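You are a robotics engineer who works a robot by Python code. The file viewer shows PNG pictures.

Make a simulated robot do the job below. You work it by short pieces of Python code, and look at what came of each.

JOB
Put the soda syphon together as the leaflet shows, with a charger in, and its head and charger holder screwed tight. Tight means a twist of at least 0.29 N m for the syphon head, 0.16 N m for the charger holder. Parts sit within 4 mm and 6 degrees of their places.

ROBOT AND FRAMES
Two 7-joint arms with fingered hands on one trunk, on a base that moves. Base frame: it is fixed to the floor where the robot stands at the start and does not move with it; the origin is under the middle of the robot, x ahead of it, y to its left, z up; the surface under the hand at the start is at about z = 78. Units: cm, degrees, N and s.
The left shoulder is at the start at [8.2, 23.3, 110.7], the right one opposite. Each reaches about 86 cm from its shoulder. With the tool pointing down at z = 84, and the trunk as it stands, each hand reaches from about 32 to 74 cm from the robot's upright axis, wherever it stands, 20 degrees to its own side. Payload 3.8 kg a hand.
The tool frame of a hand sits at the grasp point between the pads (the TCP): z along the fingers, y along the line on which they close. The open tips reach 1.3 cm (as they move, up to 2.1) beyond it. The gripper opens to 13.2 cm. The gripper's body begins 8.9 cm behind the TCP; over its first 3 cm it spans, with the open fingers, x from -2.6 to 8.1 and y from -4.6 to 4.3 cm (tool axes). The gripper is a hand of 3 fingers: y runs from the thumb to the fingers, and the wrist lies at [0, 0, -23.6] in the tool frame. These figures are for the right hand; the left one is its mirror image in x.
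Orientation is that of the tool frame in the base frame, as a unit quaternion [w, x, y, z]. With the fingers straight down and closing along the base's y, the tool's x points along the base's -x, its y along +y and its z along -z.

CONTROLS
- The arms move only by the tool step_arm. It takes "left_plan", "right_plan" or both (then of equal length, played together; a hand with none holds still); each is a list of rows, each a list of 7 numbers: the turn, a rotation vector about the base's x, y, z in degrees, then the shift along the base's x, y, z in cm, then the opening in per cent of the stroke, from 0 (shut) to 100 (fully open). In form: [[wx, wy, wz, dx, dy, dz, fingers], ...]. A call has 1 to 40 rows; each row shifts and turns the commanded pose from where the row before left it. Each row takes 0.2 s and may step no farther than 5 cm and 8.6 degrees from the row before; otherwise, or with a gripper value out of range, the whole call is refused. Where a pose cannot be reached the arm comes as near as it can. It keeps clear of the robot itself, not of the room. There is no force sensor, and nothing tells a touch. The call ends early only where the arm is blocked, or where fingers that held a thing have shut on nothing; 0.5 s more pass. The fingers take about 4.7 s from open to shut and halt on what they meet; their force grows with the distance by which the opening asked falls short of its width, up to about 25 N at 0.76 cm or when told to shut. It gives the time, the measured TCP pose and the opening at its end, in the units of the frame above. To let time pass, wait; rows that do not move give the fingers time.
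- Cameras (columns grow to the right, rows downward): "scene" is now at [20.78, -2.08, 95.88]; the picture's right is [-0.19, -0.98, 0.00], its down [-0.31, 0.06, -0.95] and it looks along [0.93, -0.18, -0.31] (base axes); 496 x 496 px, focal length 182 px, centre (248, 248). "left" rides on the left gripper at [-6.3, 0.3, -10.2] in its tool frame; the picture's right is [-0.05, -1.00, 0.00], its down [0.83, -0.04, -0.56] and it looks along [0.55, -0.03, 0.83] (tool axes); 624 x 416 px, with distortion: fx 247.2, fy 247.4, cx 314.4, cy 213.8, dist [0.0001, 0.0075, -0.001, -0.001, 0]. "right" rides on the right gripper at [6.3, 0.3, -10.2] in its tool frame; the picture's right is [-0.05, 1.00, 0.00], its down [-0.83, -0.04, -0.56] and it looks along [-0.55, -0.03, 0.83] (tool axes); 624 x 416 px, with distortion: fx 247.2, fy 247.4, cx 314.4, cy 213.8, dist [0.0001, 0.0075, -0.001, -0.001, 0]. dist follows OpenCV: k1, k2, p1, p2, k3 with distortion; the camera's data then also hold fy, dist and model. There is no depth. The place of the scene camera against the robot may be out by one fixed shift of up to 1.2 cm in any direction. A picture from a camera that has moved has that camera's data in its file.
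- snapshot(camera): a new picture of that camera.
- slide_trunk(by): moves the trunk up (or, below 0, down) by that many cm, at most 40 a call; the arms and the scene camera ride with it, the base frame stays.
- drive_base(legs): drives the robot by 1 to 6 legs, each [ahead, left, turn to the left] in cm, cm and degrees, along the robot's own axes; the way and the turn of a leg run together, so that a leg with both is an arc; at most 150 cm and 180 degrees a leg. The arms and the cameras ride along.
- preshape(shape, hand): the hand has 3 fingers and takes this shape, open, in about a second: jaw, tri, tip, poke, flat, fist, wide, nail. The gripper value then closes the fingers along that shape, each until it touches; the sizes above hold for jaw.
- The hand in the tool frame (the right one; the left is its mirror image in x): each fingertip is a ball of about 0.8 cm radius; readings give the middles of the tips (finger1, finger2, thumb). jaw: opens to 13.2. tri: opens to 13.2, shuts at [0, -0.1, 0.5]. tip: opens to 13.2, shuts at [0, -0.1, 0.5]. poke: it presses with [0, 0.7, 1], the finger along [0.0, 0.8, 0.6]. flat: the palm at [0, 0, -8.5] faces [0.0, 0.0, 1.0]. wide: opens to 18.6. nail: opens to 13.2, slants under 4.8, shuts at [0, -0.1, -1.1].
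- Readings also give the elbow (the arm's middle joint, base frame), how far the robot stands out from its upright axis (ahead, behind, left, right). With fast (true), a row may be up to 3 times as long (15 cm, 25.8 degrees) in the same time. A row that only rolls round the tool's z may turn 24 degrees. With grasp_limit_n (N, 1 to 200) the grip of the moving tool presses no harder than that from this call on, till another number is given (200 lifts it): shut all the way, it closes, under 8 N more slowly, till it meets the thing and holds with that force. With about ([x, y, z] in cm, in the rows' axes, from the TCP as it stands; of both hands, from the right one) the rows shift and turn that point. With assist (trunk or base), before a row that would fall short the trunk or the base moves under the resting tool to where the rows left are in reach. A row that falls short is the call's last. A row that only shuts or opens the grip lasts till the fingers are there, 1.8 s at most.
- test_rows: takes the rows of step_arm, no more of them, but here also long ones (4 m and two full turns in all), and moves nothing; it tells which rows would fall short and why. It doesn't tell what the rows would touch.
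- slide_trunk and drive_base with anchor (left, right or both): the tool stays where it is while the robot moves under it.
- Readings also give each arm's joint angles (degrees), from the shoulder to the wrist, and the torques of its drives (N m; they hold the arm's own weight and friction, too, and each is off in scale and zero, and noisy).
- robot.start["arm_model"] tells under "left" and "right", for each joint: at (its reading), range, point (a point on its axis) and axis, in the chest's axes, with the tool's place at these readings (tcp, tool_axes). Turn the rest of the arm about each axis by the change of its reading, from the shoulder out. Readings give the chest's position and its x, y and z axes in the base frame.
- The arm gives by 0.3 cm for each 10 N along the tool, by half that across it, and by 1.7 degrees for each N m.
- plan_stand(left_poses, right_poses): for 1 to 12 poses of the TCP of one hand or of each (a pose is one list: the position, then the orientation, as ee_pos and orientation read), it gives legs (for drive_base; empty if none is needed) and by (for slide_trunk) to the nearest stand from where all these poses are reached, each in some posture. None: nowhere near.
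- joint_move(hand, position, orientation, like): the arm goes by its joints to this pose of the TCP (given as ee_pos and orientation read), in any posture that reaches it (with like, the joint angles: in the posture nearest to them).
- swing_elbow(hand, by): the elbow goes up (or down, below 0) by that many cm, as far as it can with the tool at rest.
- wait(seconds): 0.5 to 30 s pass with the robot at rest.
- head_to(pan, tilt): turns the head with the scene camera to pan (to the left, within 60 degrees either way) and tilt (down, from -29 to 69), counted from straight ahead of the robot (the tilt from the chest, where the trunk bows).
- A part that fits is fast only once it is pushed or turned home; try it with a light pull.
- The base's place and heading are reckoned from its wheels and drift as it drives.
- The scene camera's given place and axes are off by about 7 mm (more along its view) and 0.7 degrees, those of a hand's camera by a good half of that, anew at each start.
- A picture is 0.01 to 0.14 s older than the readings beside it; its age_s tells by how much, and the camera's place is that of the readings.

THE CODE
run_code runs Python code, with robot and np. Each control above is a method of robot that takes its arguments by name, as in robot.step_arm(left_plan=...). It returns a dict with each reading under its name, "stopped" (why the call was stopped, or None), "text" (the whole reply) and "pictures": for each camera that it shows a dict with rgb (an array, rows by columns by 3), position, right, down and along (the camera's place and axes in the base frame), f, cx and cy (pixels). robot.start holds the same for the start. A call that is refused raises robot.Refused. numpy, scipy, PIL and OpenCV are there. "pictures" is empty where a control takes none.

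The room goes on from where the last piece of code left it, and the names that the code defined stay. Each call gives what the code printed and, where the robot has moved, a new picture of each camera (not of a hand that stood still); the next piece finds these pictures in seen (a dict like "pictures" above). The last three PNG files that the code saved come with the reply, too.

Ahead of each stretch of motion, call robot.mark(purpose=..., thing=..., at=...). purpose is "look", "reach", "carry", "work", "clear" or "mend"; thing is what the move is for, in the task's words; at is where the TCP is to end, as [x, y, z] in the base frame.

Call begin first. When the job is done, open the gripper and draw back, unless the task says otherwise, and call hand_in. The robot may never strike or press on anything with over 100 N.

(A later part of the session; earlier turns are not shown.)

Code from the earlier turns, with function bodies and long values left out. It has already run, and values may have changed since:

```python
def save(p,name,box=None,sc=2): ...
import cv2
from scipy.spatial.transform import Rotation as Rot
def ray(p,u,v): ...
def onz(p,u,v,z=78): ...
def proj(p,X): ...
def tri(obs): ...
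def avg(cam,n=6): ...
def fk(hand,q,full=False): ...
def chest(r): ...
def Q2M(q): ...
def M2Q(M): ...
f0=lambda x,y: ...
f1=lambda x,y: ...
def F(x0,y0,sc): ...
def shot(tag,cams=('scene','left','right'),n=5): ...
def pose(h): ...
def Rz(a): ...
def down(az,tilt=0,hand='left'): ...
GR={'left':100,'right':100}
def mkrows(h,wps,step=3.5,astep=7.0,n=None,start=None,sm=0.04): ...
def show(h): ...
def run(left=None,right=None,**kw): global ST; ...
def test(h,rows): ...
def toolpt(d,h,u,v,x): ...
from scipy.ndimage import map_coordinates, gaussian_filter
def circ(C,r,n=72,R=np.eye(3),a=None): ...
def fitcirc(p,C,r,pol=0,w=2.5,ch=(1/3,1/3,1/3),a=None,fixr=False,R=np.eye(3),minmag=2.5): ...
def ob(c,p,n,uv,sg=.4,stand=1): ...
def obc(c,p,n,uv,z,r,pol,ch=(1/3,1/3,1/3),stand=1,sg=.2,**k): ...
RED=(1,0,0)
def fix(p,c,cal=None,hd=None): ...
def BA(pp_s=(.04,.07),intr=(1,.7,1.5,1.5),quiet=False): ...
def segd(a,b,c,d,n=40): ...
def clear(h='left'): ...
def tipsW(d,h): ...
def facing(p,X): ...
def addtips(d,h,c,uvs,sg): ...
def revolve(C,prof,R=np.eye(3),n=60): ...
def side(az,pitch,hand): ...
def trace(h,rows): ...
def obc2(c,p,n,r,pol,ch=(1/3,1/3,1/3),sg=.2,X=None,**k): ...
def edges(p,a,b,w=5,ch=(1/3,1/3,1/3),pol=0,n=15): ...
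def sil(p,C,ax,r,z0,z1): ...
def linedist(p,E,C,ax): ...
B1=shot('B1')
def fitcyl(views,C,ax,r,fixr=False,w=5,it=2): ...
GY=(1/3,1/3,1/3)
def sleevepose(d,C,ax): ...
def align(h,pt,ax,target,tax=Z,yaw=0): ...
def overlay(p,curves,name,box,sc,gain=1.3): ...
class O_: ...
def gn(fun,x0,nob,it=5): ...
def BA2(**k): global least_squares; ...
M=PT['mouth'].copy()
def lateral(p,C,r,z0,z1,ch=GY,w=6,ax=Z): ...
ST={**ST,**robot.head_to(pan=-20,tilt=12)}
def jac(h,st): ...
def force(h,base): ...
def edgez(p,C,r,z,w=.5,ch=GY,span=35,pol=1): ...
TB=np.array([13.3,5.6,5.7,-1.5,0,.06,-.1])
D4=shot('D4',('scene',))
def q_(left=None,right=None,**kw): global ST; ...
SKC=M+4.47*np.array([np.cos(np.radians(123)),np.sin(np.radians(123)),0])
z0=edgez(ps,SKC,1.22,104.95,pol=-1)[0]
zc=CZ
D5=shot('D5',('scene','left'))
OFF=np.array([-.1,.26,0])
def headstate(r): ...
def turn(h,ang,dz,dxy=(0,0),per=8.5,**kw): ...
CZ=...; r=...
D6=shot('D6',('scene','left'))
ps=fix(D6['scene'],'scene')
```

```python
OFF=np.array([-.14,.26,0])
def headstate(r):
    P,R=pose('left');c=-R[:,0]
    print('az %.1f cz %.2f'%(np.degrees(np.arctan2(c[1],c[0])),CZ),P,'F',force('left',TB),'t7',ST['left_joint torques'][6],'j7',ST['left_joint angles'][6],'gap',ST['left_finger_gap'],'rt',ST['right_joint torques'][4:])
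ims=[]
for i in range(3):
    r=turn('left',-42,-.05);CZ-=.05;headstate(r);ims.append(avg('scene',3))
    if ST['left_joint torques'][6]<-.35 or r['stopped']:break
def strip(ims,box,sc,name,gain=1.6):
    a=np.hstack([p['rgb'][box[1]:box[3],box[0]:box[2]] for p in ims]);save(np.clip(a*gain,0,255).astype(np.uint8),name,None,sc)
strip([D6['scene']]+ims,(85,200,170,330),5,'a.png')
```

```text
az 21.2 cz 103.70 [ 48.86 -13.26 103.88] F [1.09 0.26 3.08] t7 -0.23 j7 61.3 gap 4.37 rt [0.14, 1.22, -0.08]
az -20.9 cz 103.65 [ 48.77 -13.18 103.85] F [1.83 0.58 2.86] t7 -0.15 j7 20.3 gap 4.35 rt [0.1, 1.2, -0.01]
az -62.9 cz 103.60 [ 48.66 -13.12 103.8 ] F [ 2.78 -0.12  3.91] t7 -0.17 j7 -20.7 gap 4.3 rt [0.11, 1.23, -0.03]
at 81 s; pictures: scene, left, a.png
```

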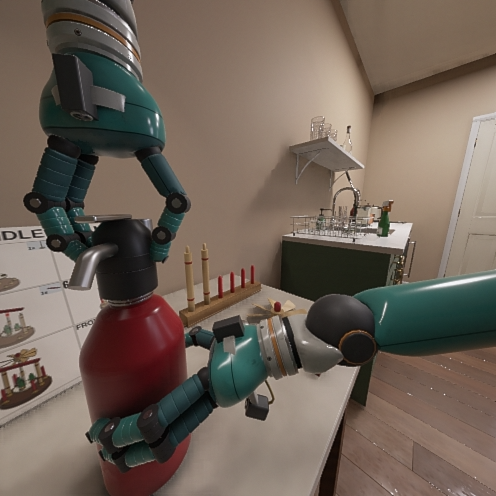

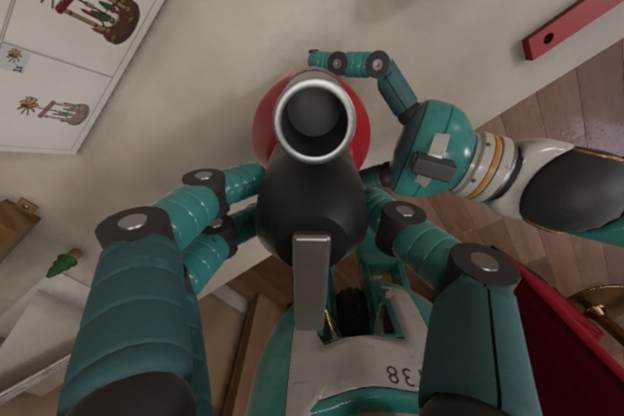

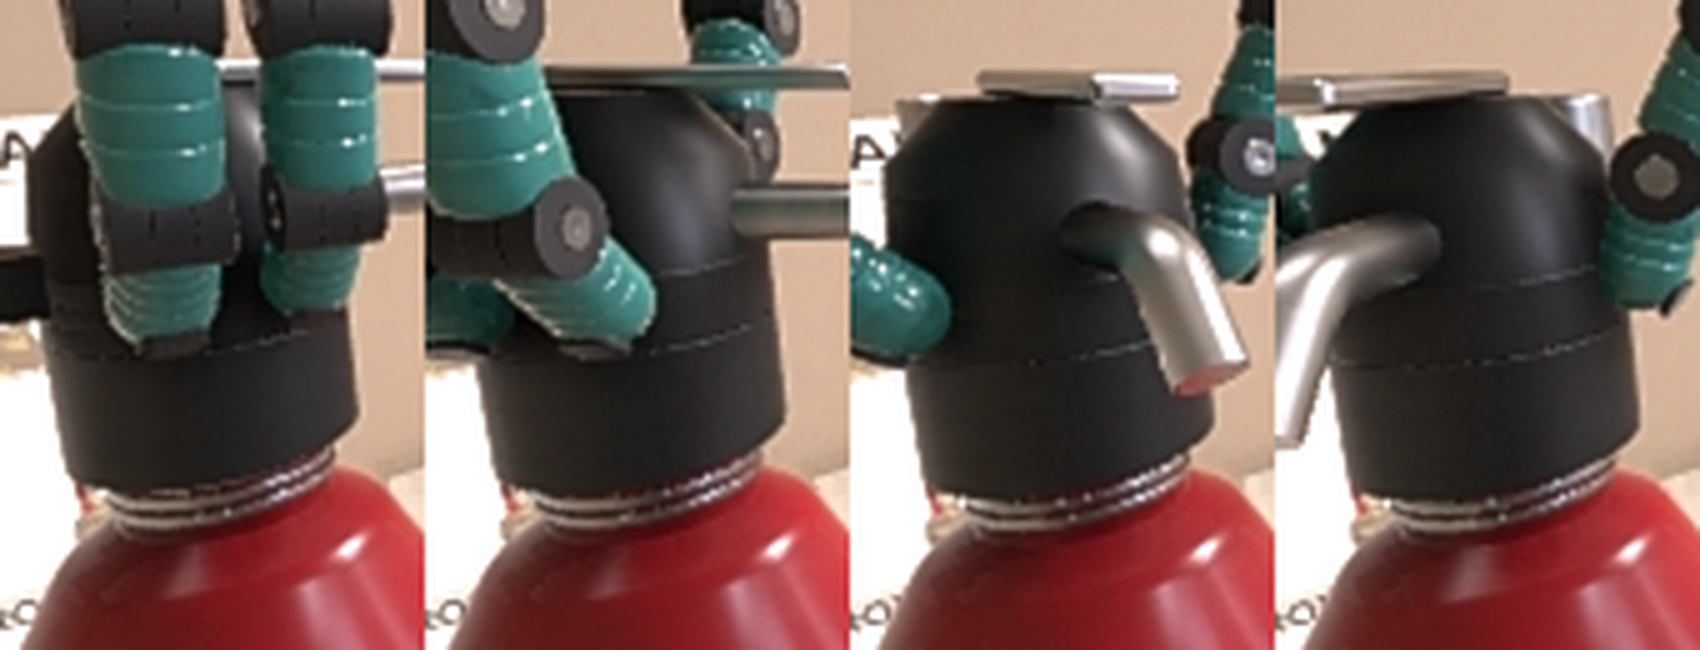

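```python
ims=[]
for i in range(3):
    r=turn('left',-49,-.04,(.08,0) if i==0 else (0,0));CZ-=.04;headstate(r);ims.append(avg('scene',3))
    if ST['left_joint torques'][6]<-.35 or r['stopped']:break
strip(ims,(85,200,170,330),5,'a.png')
```

```text
az -111.9 cz 103.56 [ 48.97 -12.89 103.68] F [ 1.88 -0.86  4.32] t7 -0.18 j7 -69.2 gap 4.3 rt [0.08, 1.47, -0.06]
az -160.8 cz 103.52 [ 49.1  -12.96 103.65] F [ 2.12 -2.85  4.05] t7 -0.25 j7 -117.9 gap 4.3 rt [0.0, 1.36, -0.03]
az 149.9 cz 103.48 [ 49.22 -13.05 103.61] F [ 1.87 -2.52  4.36] t7 -0.09 j7 -166.8 gap 4.3 rt [0.0, 1.37, 0.0]
at 86 s; pictures: scene, left, a.png
```

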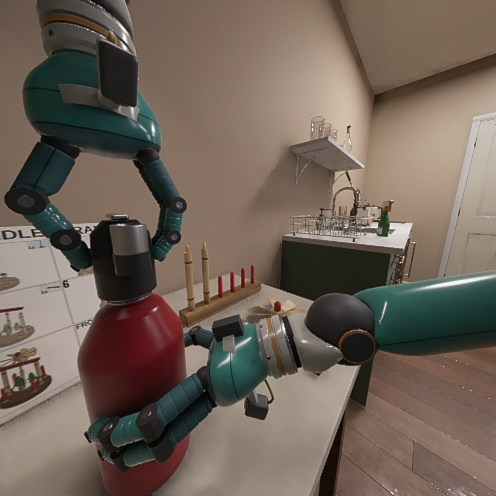

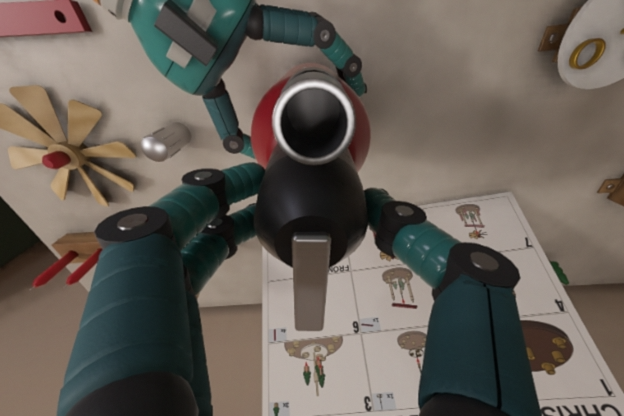

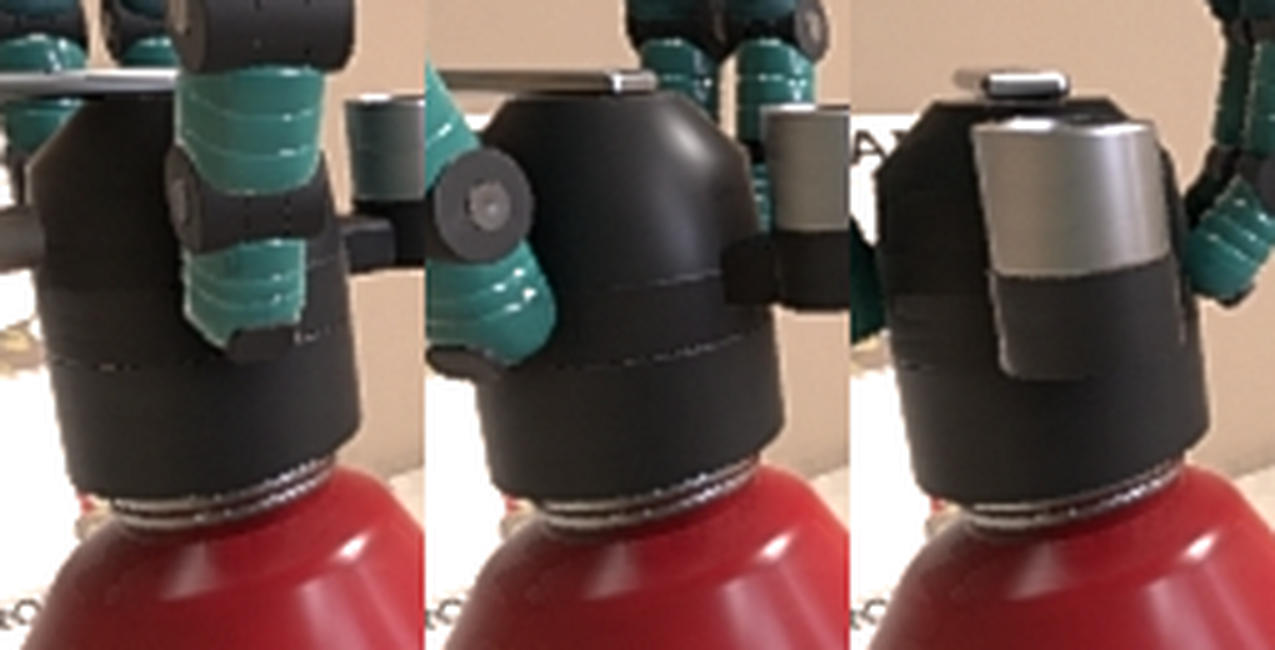

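```python
def rewind(total,lift,dxy,dz,g,h='left'):
    up=[[0,0,a,0,0,lift*f,g] for a,f in((2,.25),(5,.4),(8,.35))]
    n=int(np.ceil((total-15-16-14-7)/23.5));per=(total-15-16-14-7)/n
    roll=[[0,0,a,0,0,0,g] for a in [16]+[per]*n+[14]]
    dn=[[0,0,7,dxy[0],dxy[1],-.1*lift,g]]+[[0,0,0,0,0,-lift*f+dz/3,g] for f in(.35,.35,.2)]
    return [[0,0,0,0,0,0,g]]+up+roll+dn
rows=rewind(340,5.5,(.09,-.15),.12,48);test('left',rows)
r=q_(left=rows);CZ+=.12;headstate(r);show('left')
E0=shot('E0',('scene','left'));ps,pl=fix(E0['scene'],'scene'),fix(E0['left'],'left');P,R=pose('left')
CAMT=np.array([-6.3,.3,-10.2])
def campose(p,h='left'):
    """tool pose consistent with this hand picture"""
    R=Q2M(ST[h+'_orientation']);return p['position']-R@(CAMT*([1,1,1] if h=='left' else [-1,1,1])),R
P,R=campose(E0['left']);t=fitcirc(pl,P+R@[-.1,.3,-2.9],1.4,-1,w=5,R=R,minmag=1);print(R.T@(t[0]-P),t[1:])
overlay(pl,[circ(P+R@[-.14,.26,-2.9],1.39)],'a.png',(210,50,420,300),5,1.8)
overlay(ps,[circ([*M[:2],99.35],2.55)],'b.png',(40,190,200,340),6,1.6)
```

```text
23 rows; every row is in reach
left fingertips at the last pose, as now bent (base frame): [[46.2, -14.1, 103.0], [47.8, -15.9, 103.0], [51.7, -11.1, 103.1]]
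az 130.0 cz 103.60 [ 49.47 -13.06 103.44] F [-0.54 -0.08  1.42] t7 -0.15 j7 161.6 gap 6.3 rt [0.0, 1.12, -0.05]
left [ 49.47 -13.06 103.44] camaz 130.0 z [0.009, 0.005, -1.0] gap 6.3 
  q [131.0, 41.6, -107.0, 100.0, -57.1, 67.2, 161.6] elbow [61.72, 11.8, 137.13] 
  tq [12.25, 5.17, 4.57, -3.02, 0.02, 0.16, -0.15] tips [[-1.15, 3.96, 0.51], [1.2, 3.98, 0.62], [0.06, -4.13, 0.37]]
[-0.2   0.38 -2.9 ] (np.float64(1.4280100882817142), np.float64(0.22675430839347907), np.int64(8))
at 91 s; pictures: scene, left, a.png, b.png
```

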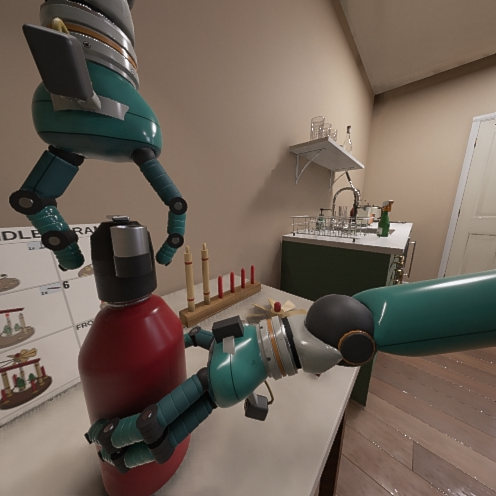

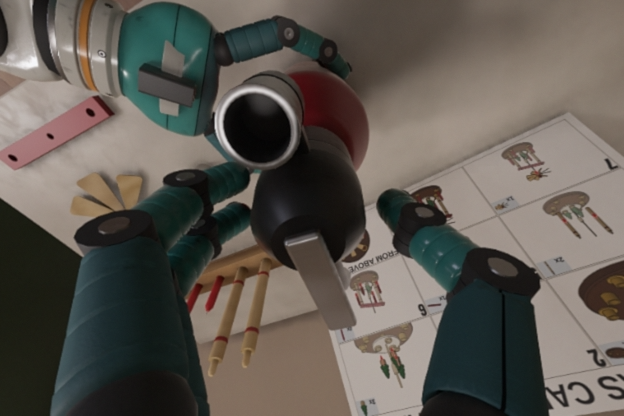

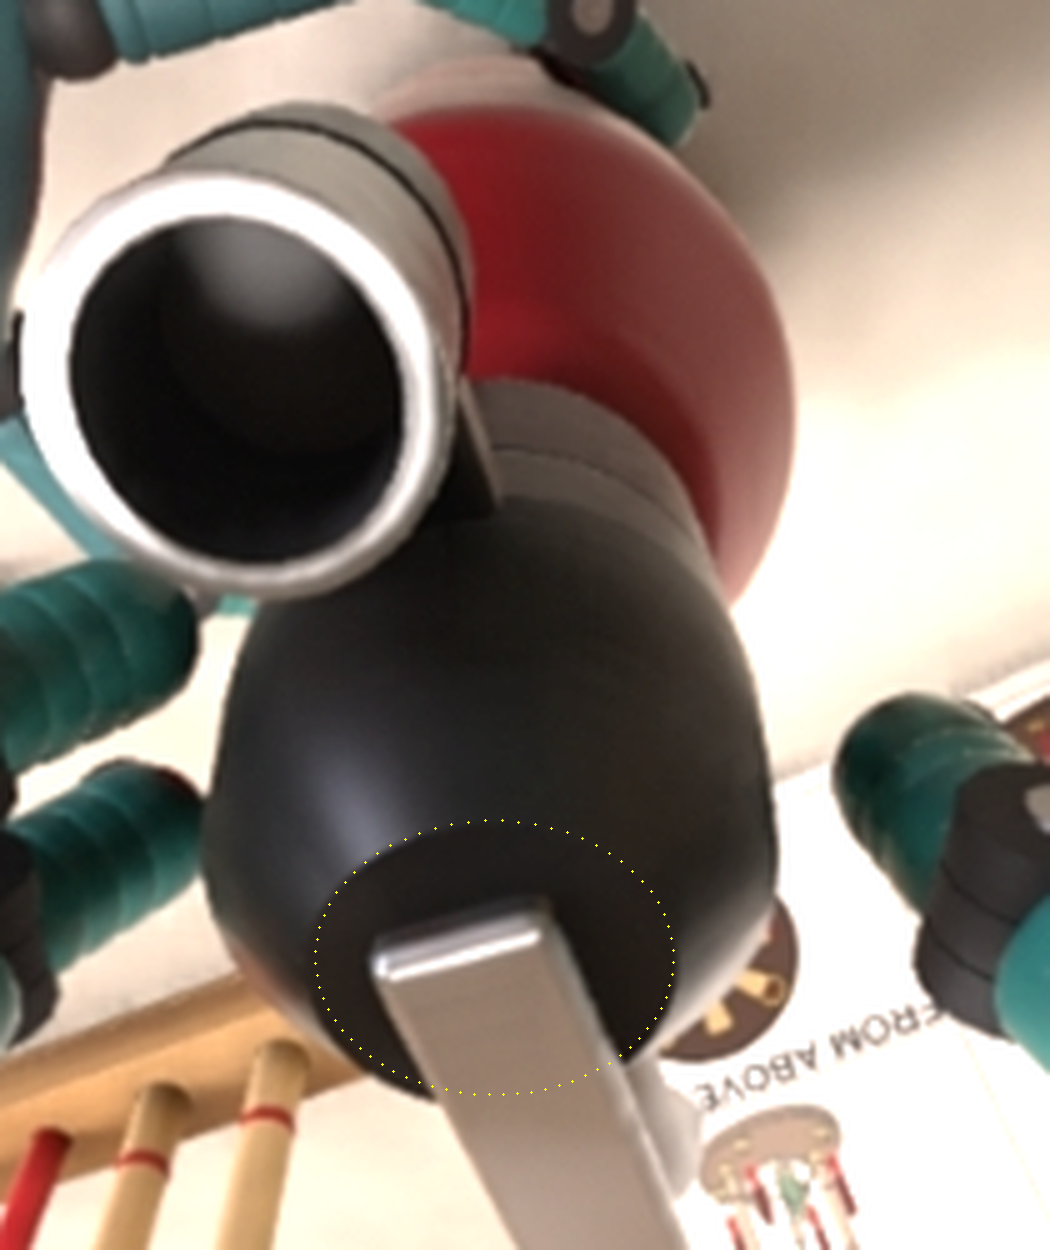

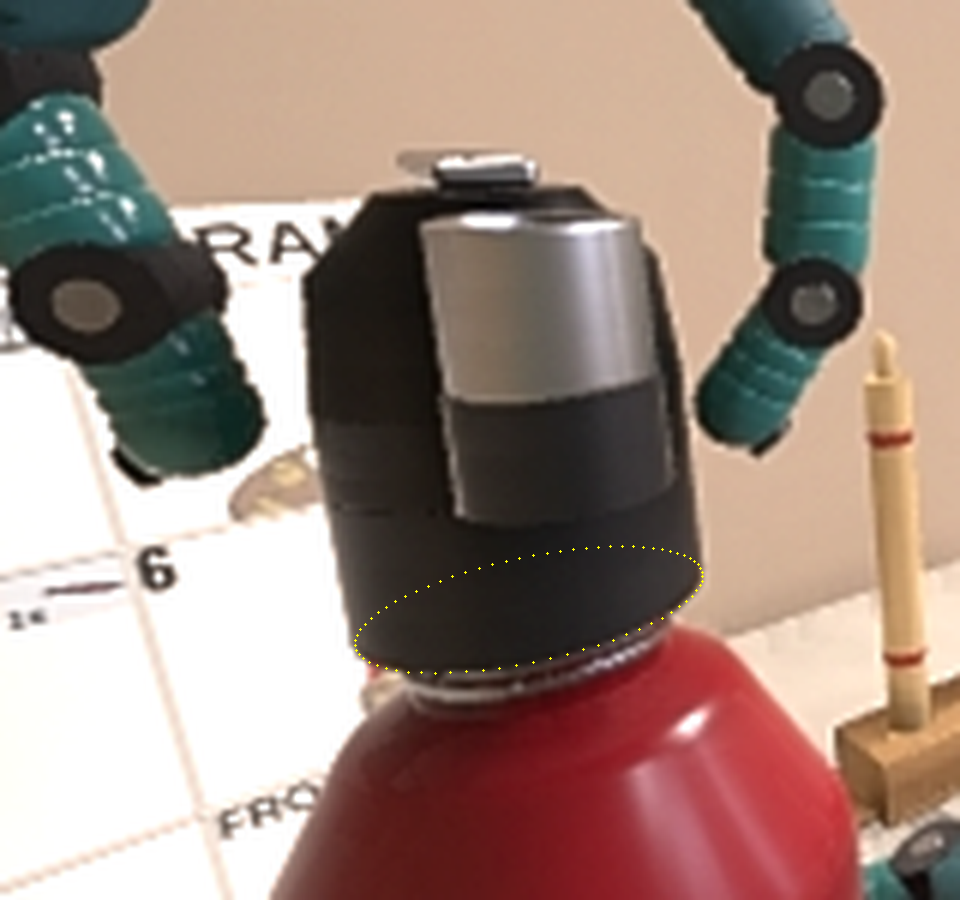

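```python
OFF=np.array([-.12,.28,0])
r=q_(left=[[-.2,.35,0,0,0,0,38],[0,0,0,0,0,0,0]],grasp_limit_n=12);headstate(r)
def sockpix(p,guess):
    q=fix(p,'left');P,R=campose(p);c=fitcirc(q,P+R@guess,.97,1,w=9,R=R);v=R.T@(c[0]-P);return v,np.degrees(np.arctan2(v[1]-OFF[1],-(v[0]-OFF[0]))),c[2]
gs=np.array([-4.35,1.8,-2.8]);gs,a0,e=sockpix(avg('left',2),gs);print('socket in hand',gs,a0,e)
ims=[]
for i in range(8):
    r=turn('left',-41,-.04);CZ-=.04;headstate(r);ims.append(avg('scene',2))
    gs,a1,e=sockpix(avg('left',2),gs);print('    slip %.1f e %.2f'%(a1-a0,e))
    if ST['left_joint torques'][6]<-.3 or r['stopped'] or abs(a1-a0)>2.5:break
strip(ims[-4:],(85,200,170,330),5,'a.png')
```

```text
az 129.9 cz 103.60 [ 49.43 -13.09 103.45] F [-0.93 -0.58 -3.89] t7 -0.14 j7 161.4 gap 4.42 rt [-0.04, 0.84, -0.01]
socket in hand [-4.35  1.76 -2.8 ] 19.24735934566584 0.2468171298183272
az 89.2 cz 103.56 [ 49.36 -13.23 103.43] F [-1.46 -1.17 -3.23] t7 -0.24 j7 123.1 gap 4.42 rt [0.11, 0.87, -0.03]
    slip 0.4 e 0.10
az 47.9 cz 103.52 [ 49.17 -13.34 103.42] F [-1.85 -0.03 -2.25] t7 -0.14 j7 84.2 gap 4.38 rt [0.03, 0.7, -0.04]
    slip 0.4 e 0.09
az 7.0 cz 103.48 [ 48.94 -13.36 103.29] F [-1.23  1.44 -2.28] t7 -0.18 j7 45.0 gap 4.39 rt [0.05, 0.76, -0.17]
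    slip 0.9 e 0.08
az -34.0 cz 103.44 [ 48.8  -13.32 103.36] F [-0.34  1.7  -2.69] t7 -0.14 j7 5.5 gap 4.39 rt [-0.01, 0.56, -0.16]
    slip 0.8 e 0.24
az -75.0 cz 103.40 [ 48.72 -13.11 103.34] F [ 0.16  1.94 -3.98] t7 -0.15 j7 -33.9 gap 4.39 rt [-0.06, 0.48, -0.19]
    slip 0.4 e 0.10
az -115.8 cz 103.36 [ 48.97 -12.83 103.28] F [ 0.79  0.84 -3.92] t7 -0.22 j7 -74.1 gap 4.39 rt [-0.1, 0.73, -0.11]
    slip 0.3 e 0.20
az -157.2 cz 103.32 [ 49.09 -12.81 103.16] F [ 1.3  -0.21 -3.97] t7 -0.18 j7 -115.0 gap 4.39 rt [0.03, 1.06, -0.04]
    slip 0.4 e 0.21
az 162.1 cz 103.28 [ 49.38 -12.94 103.07] F [ 1.36 -1.15 -3.77] t7 -0.18 j7 -155.5 gap 4.39 rt [0.11, 1.18, -0.03]
    slip 0.6 e 0.18
at 104 s; pictures: scene, left, a.png
```

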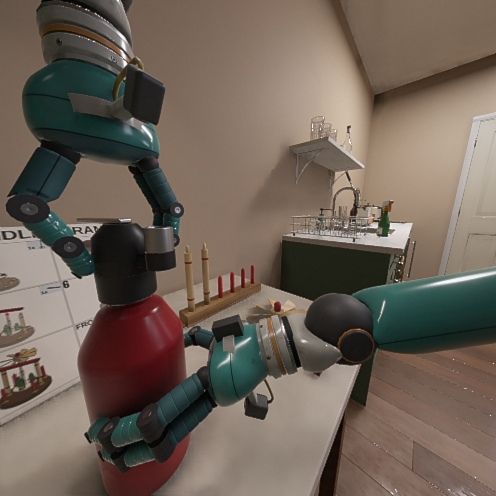

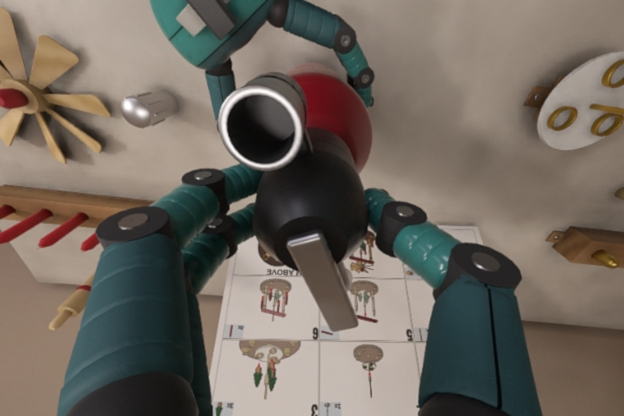

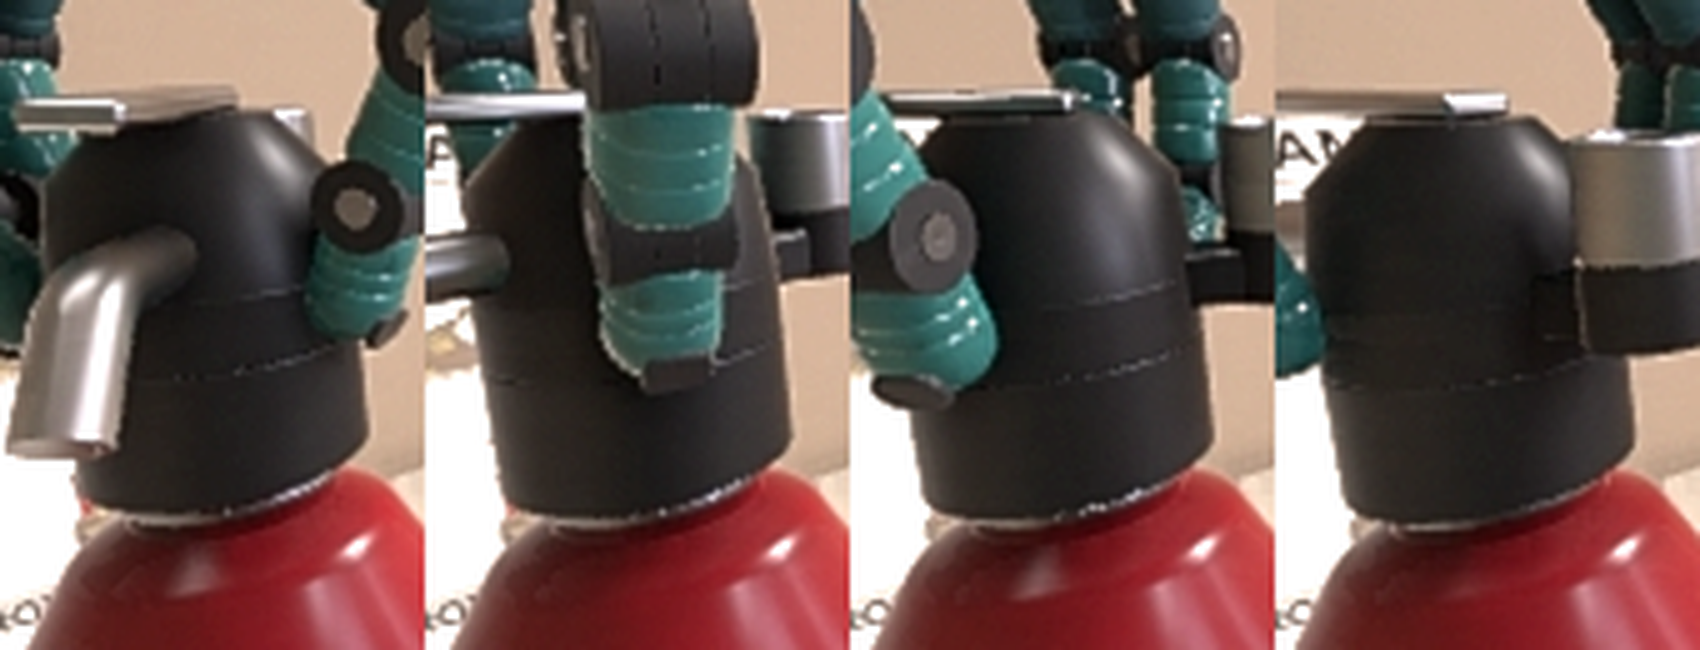

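```python
d=(down(162)@OFF-down(22)@OFF)[:2]
rows=rewind(220,5.5,tuple(map(float,d)),0,46)
r=q_(left=rows);headstate(r)
E1=shot('E1',('scene','left'));pl=fix(E1['left'],'left');P,R=campose(E1['left'])
overlay(pl,[circ(P+R@[-.14,.26,-2.9],1.39)],'a.png',(190,30,440,330),4,1.8)
```

```text
az 22.1 cz 103.28 [ 48.94 -13.5  103.18] F [-0.47  0.5   1.77] t7 -0.07 j7 57.5 gap 6.03 rt [0.08, 0.87, 0.02]
at 110 s; pictures: scene, left, a.png
```

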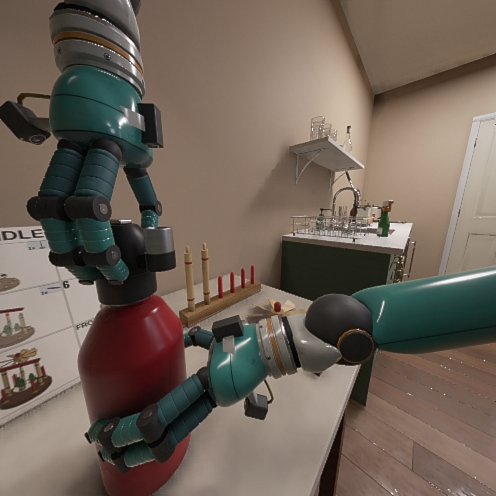

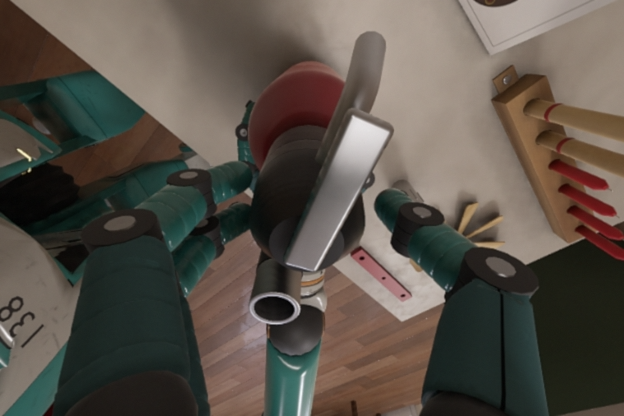

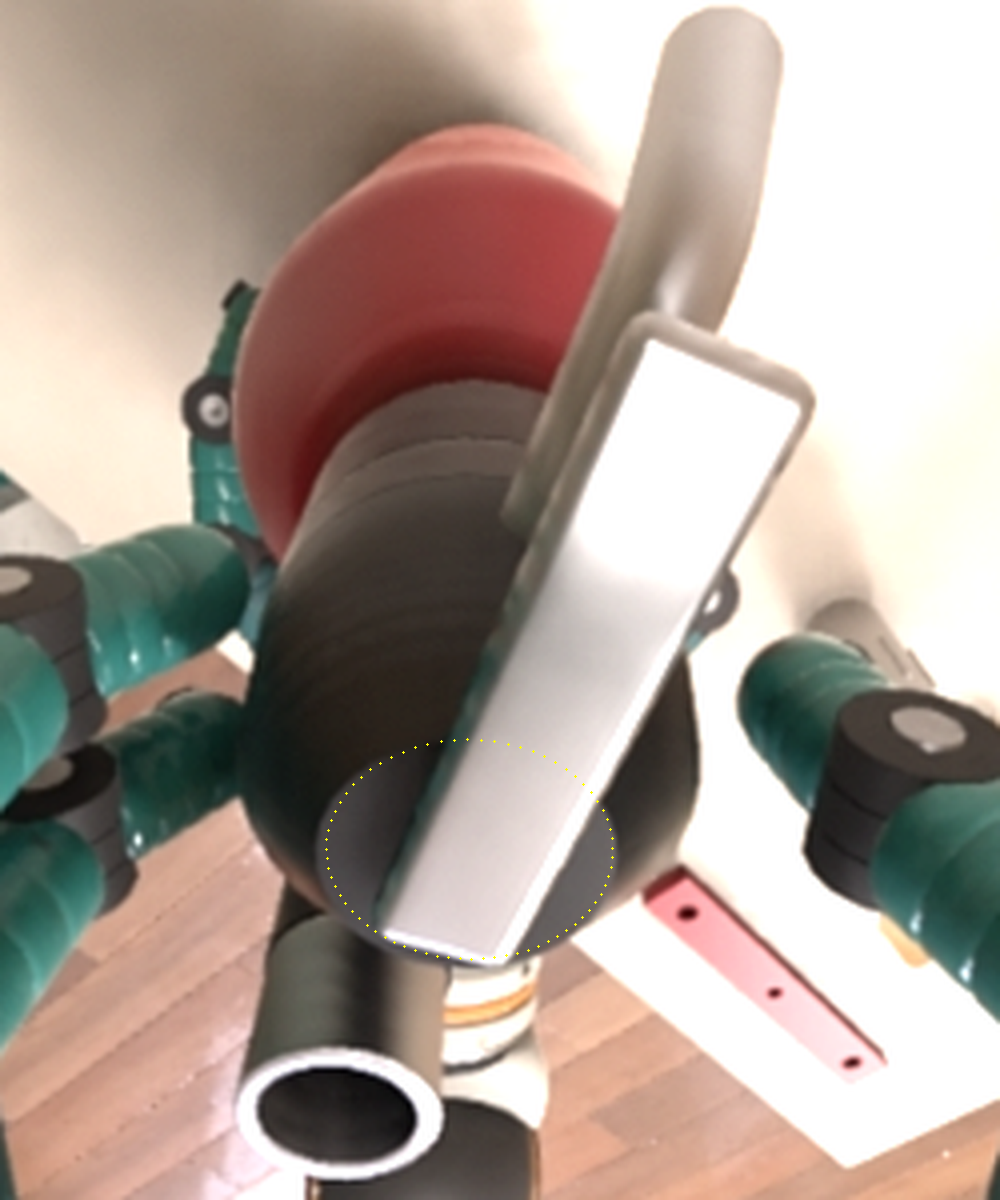

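```python
OFF=np.array([-.15,.28,0])
r=q_(left=[[0,0,0,0,0,0,0]],grasp_limit_n=12);headstate(r)
def sockpix(p,guess):
    q=fix(p,'left');P,R=campose(p);c=fitcirc(q,P+R@guess,.97,1,w=5,R=R);v=R.T@(c[0]-P);return v,np.degrees(np.arctan2(v[1]-OFF[1],-(v[0]-OFF[0]))),c[2]
p=avg('left',2);P,R=campose(p);gs=R.T@(onz(fix(p,'left'),274.5,307.5,P[2]+2.8)-P)
gs,a0,e=sockpix(p,gs);print('socket in hand',gs,a0,e)
RREF=avg('right',3)
ims=[]
for i in range(9):
    dz=-.12 if i==0 else -.025
    r=turn('left',-25,dz);CZ+=dz;headstate(r);ims.append(avg('scene',2))
    gs,a1,e=sockpix(avg('left',2),gs);print('    slip %.1f e %.2f'%(a1-a0,e))
    if ST['left_joint torques'][6]<-.3 or r['stopped'] or abs(a1-a0)>2.:break
strip(ims[-4:],(85,200,170,330),5,'a.png')
```

```text
az 22.1 cz 103.28 [ 48.91 -13.48 103.14] F [-1.24  0.56 -0.52] t7 -0.17 j7 57.5 gap 4.34 rt [0.04, 0.89, 0.04]
socket in hand [ 4.2   1.69 -2.78] 162.05390989012852 0.09266462712514226
az -2.7 cz 103.16 [ 48.87 -13.49 103.12] F [-2.34  0.74 -0.43] t7 -0.17 j7 33.9 gap 4.34 rt [0.08, 0.8, -0.04]
    slip -0.1 e 0.09
az -27.9 cz 103.13 [ 48.71 -13.16 103.05] F [-1.84  1.74  0.54] t7 -0.14 j7 10.5 gap 4.34 rt [0.03, 0.56, -0.1]
    slip 0.2 e 0.10
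az -52.9 cz 103.11 [ 48.84 -13.15 102.96] F [-0.87  4.04  2.13] t7 -0.23 j7 -13.4 gap 4.35 rt [0.1, 0.66, -0.17]
    slip 0.0 e 0.12
az -78.0 cz 103.08 [ 48.87 -12.99 102.95] F [-0.83  2.97  0.69] t7 -0.18 j7 -37.7 gap 4.35 rt [0.01, 0.56, -0.06]
    slip 0.7 e 0.12
az -102.7 cz 103.06 [ 48.94 -12.77 102.85] F [-0.38  2.16 -0.5 ] t7 -0.17 j7 -61.7 gap 4.34 rt [0.02, 0.67, -0.07]
    slip 0.5 e 0.19
az -127.9 cz 103.03 [ 49.03 -12.78 102.89] F [ 0.59  1.84 -0.42] t7 -0.15 j7 -86.4 gap 4.34 rt [0.03, 0.78, -0.05]
    slip 0.7 e 0.33
az -152.7 cz 103.01 [ 49.18 -12.76 102.83] F [2.51 1.05 2.06] t7 -0.12 j7 -111.4 gap 4.34 rt [0.2, 1.03, -0.05]
    slip 0.7 e 0.12
az -178.1 cz 102.98 [ 49.28 -12.88 102.86] F [2.14 0.2  1.67] t7 -0.16 j7 -136.1 gap 4.34 rt [0.22, 0.98, -0.01]
    slip 0.0 e 0.12
az 157.0 cz 102.96 [ 49.48 -12.88 102.86] F [ 2.62 -1.34  0.09] t7 -0.1 j7 -161.3 gap 4.34 rt [0.07, 0.67, 0.11]
    slip 1.0 e 0.14
at 120 s; pictures: scene, left, a.png
```

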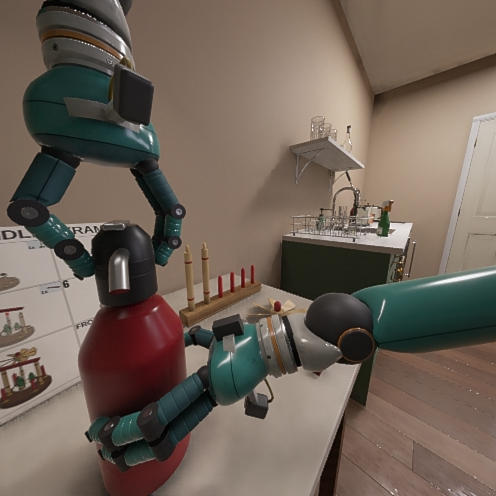

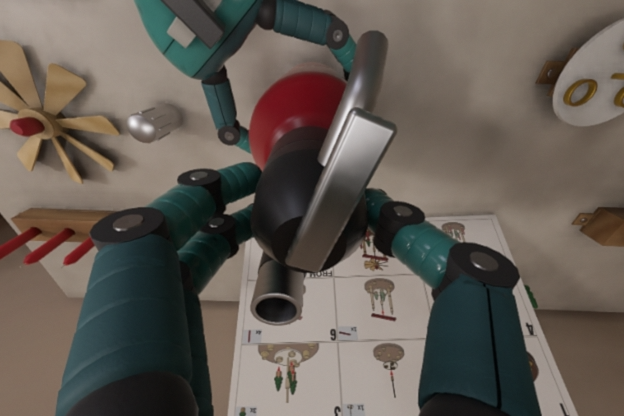

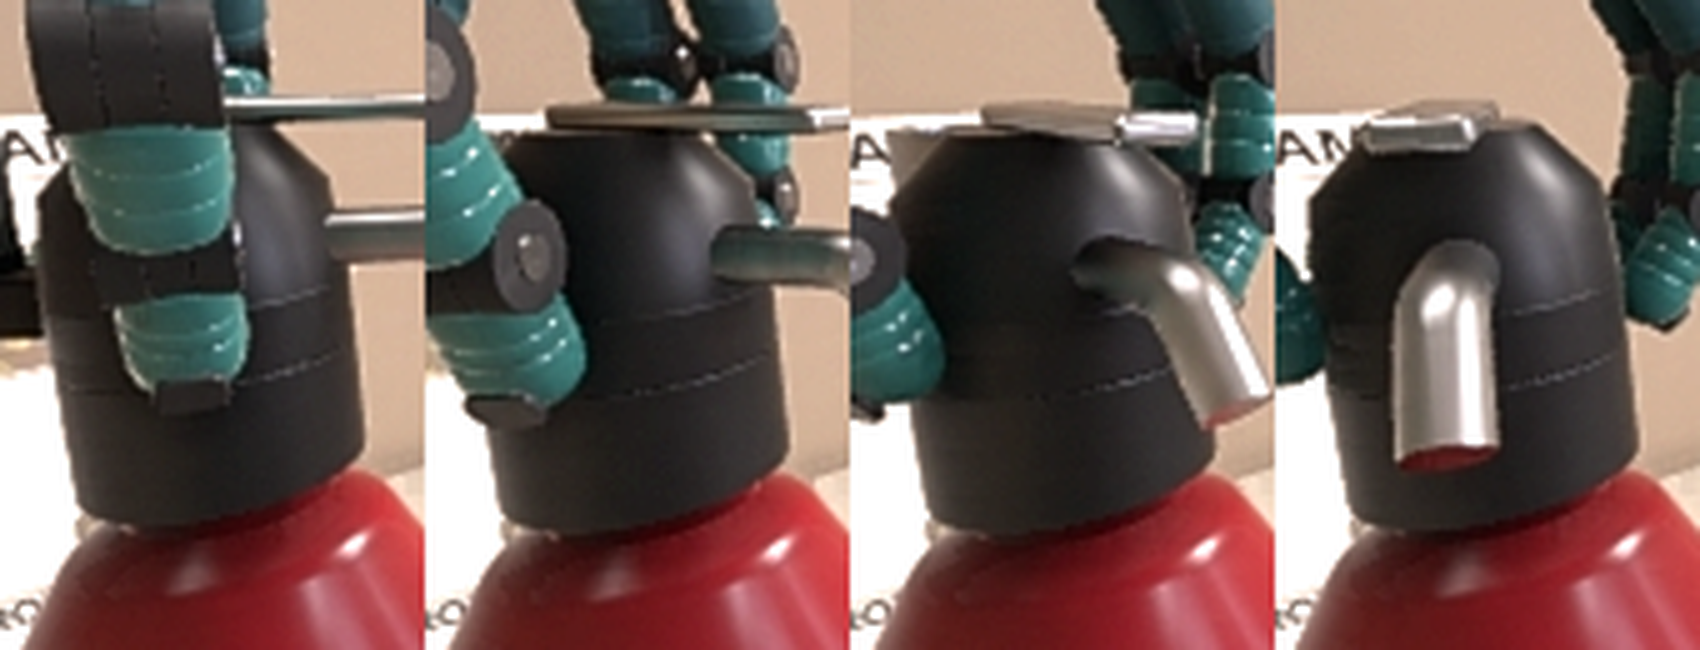

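```python
Rn_=avg('right',3);strip([B1['right'],RREF,Rn_],(330,130,480,290),3,'b.png',1.3)
print('label change',np.abs(Rn_['rgb'][150:265,360:440].astype(float)-B1['right']['rgb'][150:265,360:440]).mean())
def labelshift(p):
    a=B1['right']['rgb'][195:265,358:432,1].astype(np.float32);b=p['rgb'][170:290,250:460,1].astype(np.float32);m=cv2.matchTemplate(b,a,cv2.TM_CCOEFF_NORMED);y,x=np.unravel_index(m.argmax(),m.shape);return x-108,y-25,round(float(m.max()),2)
ls=labelshift(Rn_);print(ls)
ps=fix(avg('scene',3),'scene');print('bottom',edgez(ps,M,2.55,98.8,ch=(1,-1,0)))
if abs(ls[0])<5 and ls[2]>.8:
    d=(down(157)@OFF-down(132)@OFF)[:2]
    r=q_(left=rewind(335,5.5,tuple(map(float,d)),0,46));headstate(r)
    E2=shot('E2',('scene','left'));pl=fix(E2['left'],'left');P,R=campose(E2['left'])
    overlay(pl,[circ(P+R@[-.14,.26,-2.9],1.39)],'a.png',(190,30,440,330),4,1.8)
```

```text
label change 5.279637681159421
(np.int64(1), np.int64(0), 0.99)
bottom (np.float64(98.77000000000024), np.float64(8.03424707614709))
az 132.1 cz 102.96 [ 49.4  -12.97 102.8 ] F [-1.59  0.48  1.63] t7 -0.04 j7 152.4 gap 6.05 rt [0.12, 1.0, -0.02]
at 126 s; pictures: scene, left, b.png, a.png
```

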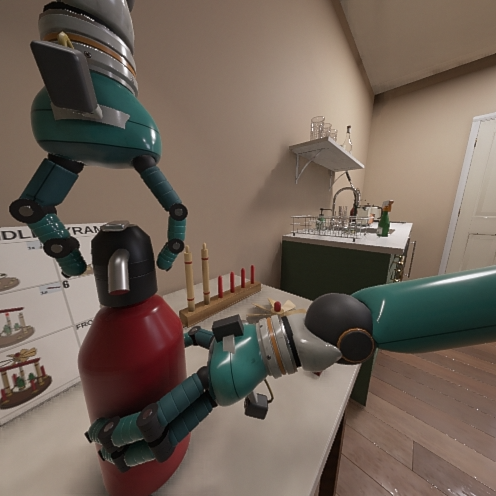

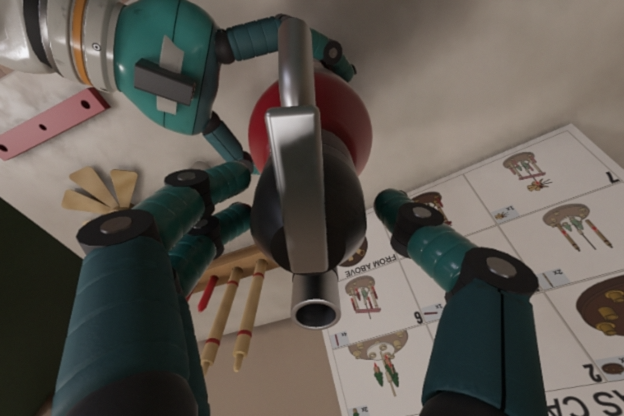

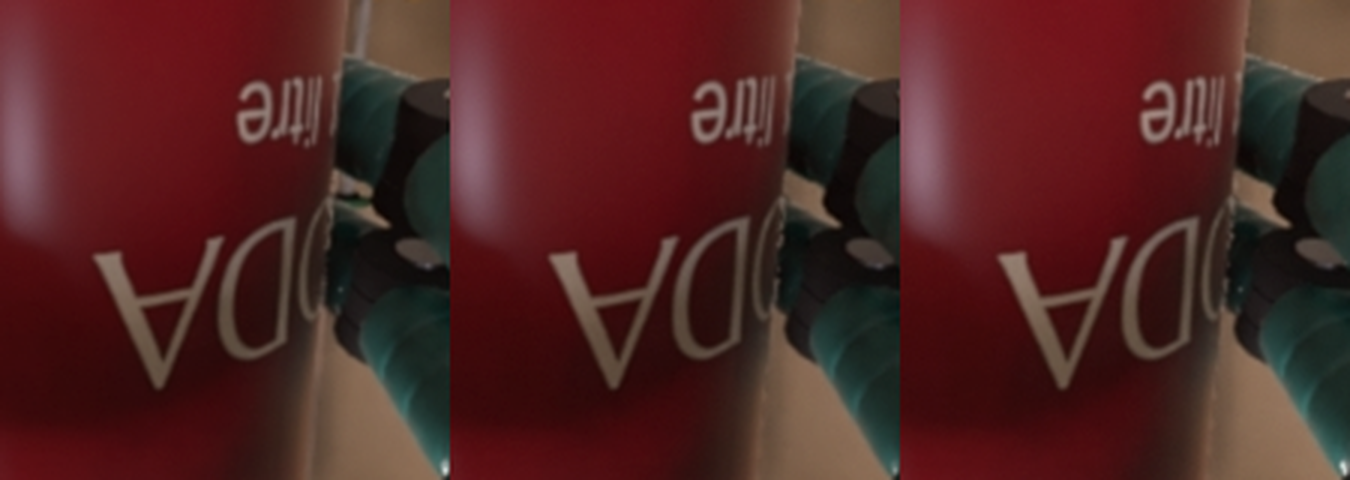

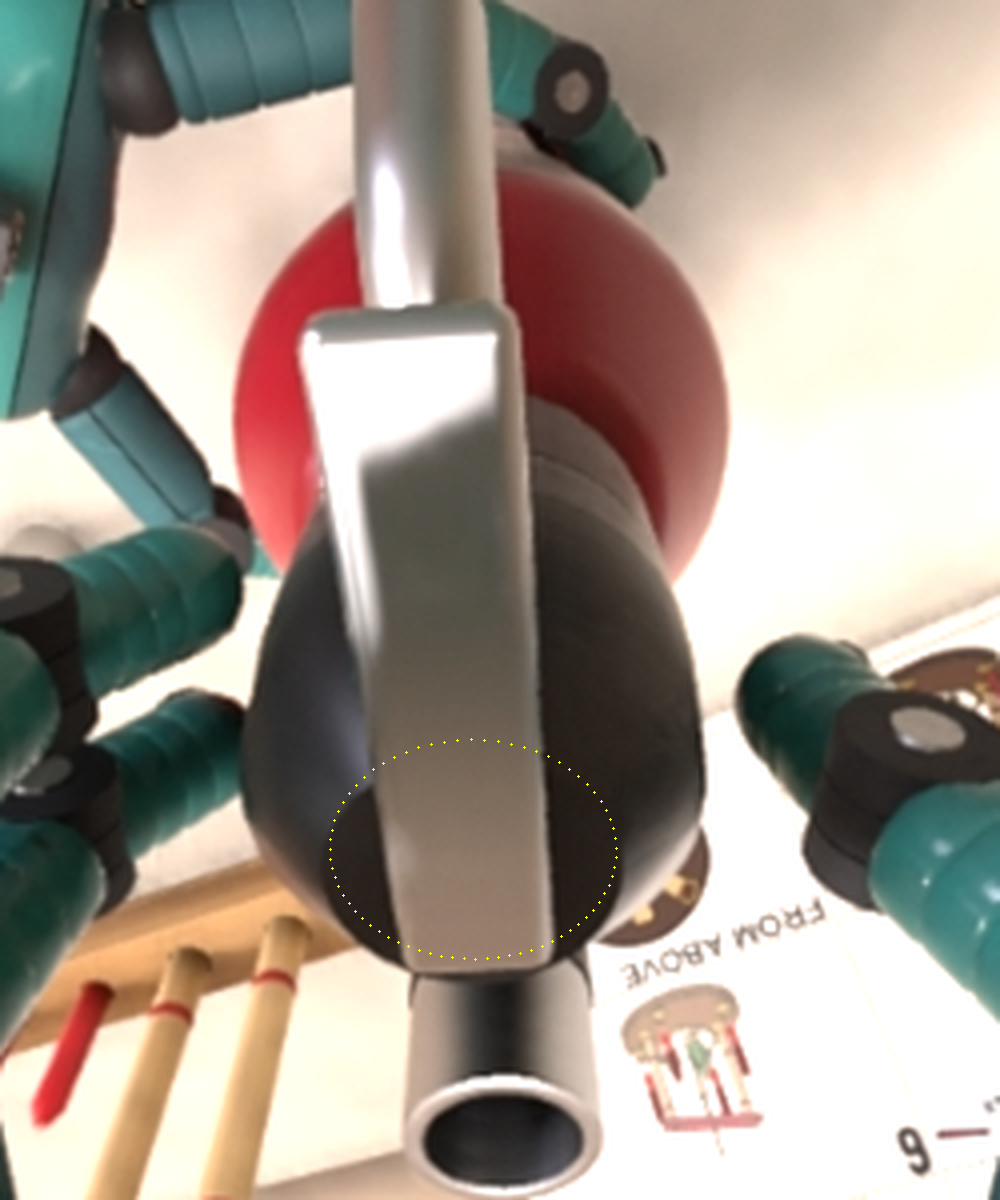

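```python
r=q_(left=[[0,0,0,0,0,0,0]],grasp_limit_n=12);headstate(r)
p=avg('left',2);P,R=campose(p);gs=R.T@(onz(fix(p,'left'),315.5,314.5,P[2]+2.9)-P)
gs,a0,e=sockpix(p,gs);print('socket in hand',gs,a0,e)
wrap=lambda a:(a+180)%360-180
ims=[]
for i in range(12):
    dz=-.1 if i==0 else -.025
    r=turn('left',-25,dz);CZ+=dz;headstate(r);ims.append(avg('scene',2))
    gs,a1,e=sockpix(avg('left',2),gs);ls=labelshift(avg('right',1));print('    slip %.1f e %.2f'%(wrap(a1-a0),e),ls)
    if ST['left_joint torques'][6]<-.3 or r['stopped'] or abs(wrap(a1-a0))>2. or abs(ls[0])>5:break
strip(ims[-4:],(85,200,170,330),5,'a.png')
```

```text
az 131.9 cz 102.96 [ 49.39 -12.99 102.78] F [-1.51 -0.64  1.01] t7 -0.12 j7 152.4 gap 4.44 rt [0.08, 1.05, -0.01]
socket in hand [ 4.44 -0.32 -2.88] -172.57733686674203 0.14498352089512156
az 107.0 cz 102.86 [ 49.41 -13.27 102.79] F [-2.93 -0.4   1.63] t7 -0.22 j7 131.0 gap 4.41 rt [0.08, 0.93, 0.05]
    slip 0.5 e 0.12 (np.int64(1), np.int64(0), 0.99)
az 82.1 cz 102.83 [ 49.42 -13.31 102.88] F [-2.99 -1.04  2.15] t7 -0.09 j7 109.5 gap 4.41 rt [0.02, 0.61, 0.02]
    slip 0.6 e 0.09 (np.int64(1), np.int64(0), 0.98)
az 57.4 cz 102.81 [ 49.22 -13.26 102.71] F [-2.29 -0.35  1.91] t7 -0.24 j7 87.1 gap 4.41 rt [0.15, 0.95, 0.01]
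    slip 0.1 e 0.07 (np.int64(1), np.int64(0), 0.98)
az 32.0 cz 102.78 [ 49.11 -13.48 102.72] F [-3.16  1.42  1.46] t7 -0.12 j7 64.3 gap 4.41 rt [0.15, 0.9, -0.06]
    slip 1.3 e 0.13 (np.int64(1), np.int64(0), 0.99)
az 7.1 cz 102.76 [ 48.98 -13.34 102.57] F [-2.68  1.09  2.87] t7 -0.07 j7 41.5 gap 4.41 rt [0.14, 0.81, -0.02]
    slip 1.0 e 0.06 (np.int64(1), np.int64(0), 0.99)
az -17.8 cz 102.73 [ 48.86 -13.33 102.58] F [-1.38  1.2   1.69] t7 -0.13 j7 17.7 gap 4.43 rt [0.04, 0.74, -0.02]
    slip 0.8 e 0.08 (np.int64(1), np.int64(0), 0.99)
az -42.8 cz 102.71 [ 48.87 -13.09 102.65] F [-0.91  2.05  0.76] t7 -0.12 j7 -5.6 gap 4.43 rt [0.01, 0.77, -0.02]
    slip 0.6 e 0.13 (np.int64(1), np.int64(0), 0.99)
az -67.8 cz 102.68 [ 48.88 -13.04 102.63] F [-0.78  2.63  0.94] t7 -0.24 j7 -29.2 gap 4.43 rt [0.13, 0.82, -0.03]
    slip 0.5 e 0.11 (np.int64(1), np.int64(0), 0.99)
az -91.9 cz 102.66 [ 49.   -12.92 102.47] F [-0.24  2.57  3.2 ] t7 -0.54 j7 -52.3 gap 4.41 rt [0.04, 0.46, -0.07]
    slip 1.4 e 0.32 (np.int64(2), np.int64(0), 0.97)
at 137 s; pictures: scene, left, a.png
```

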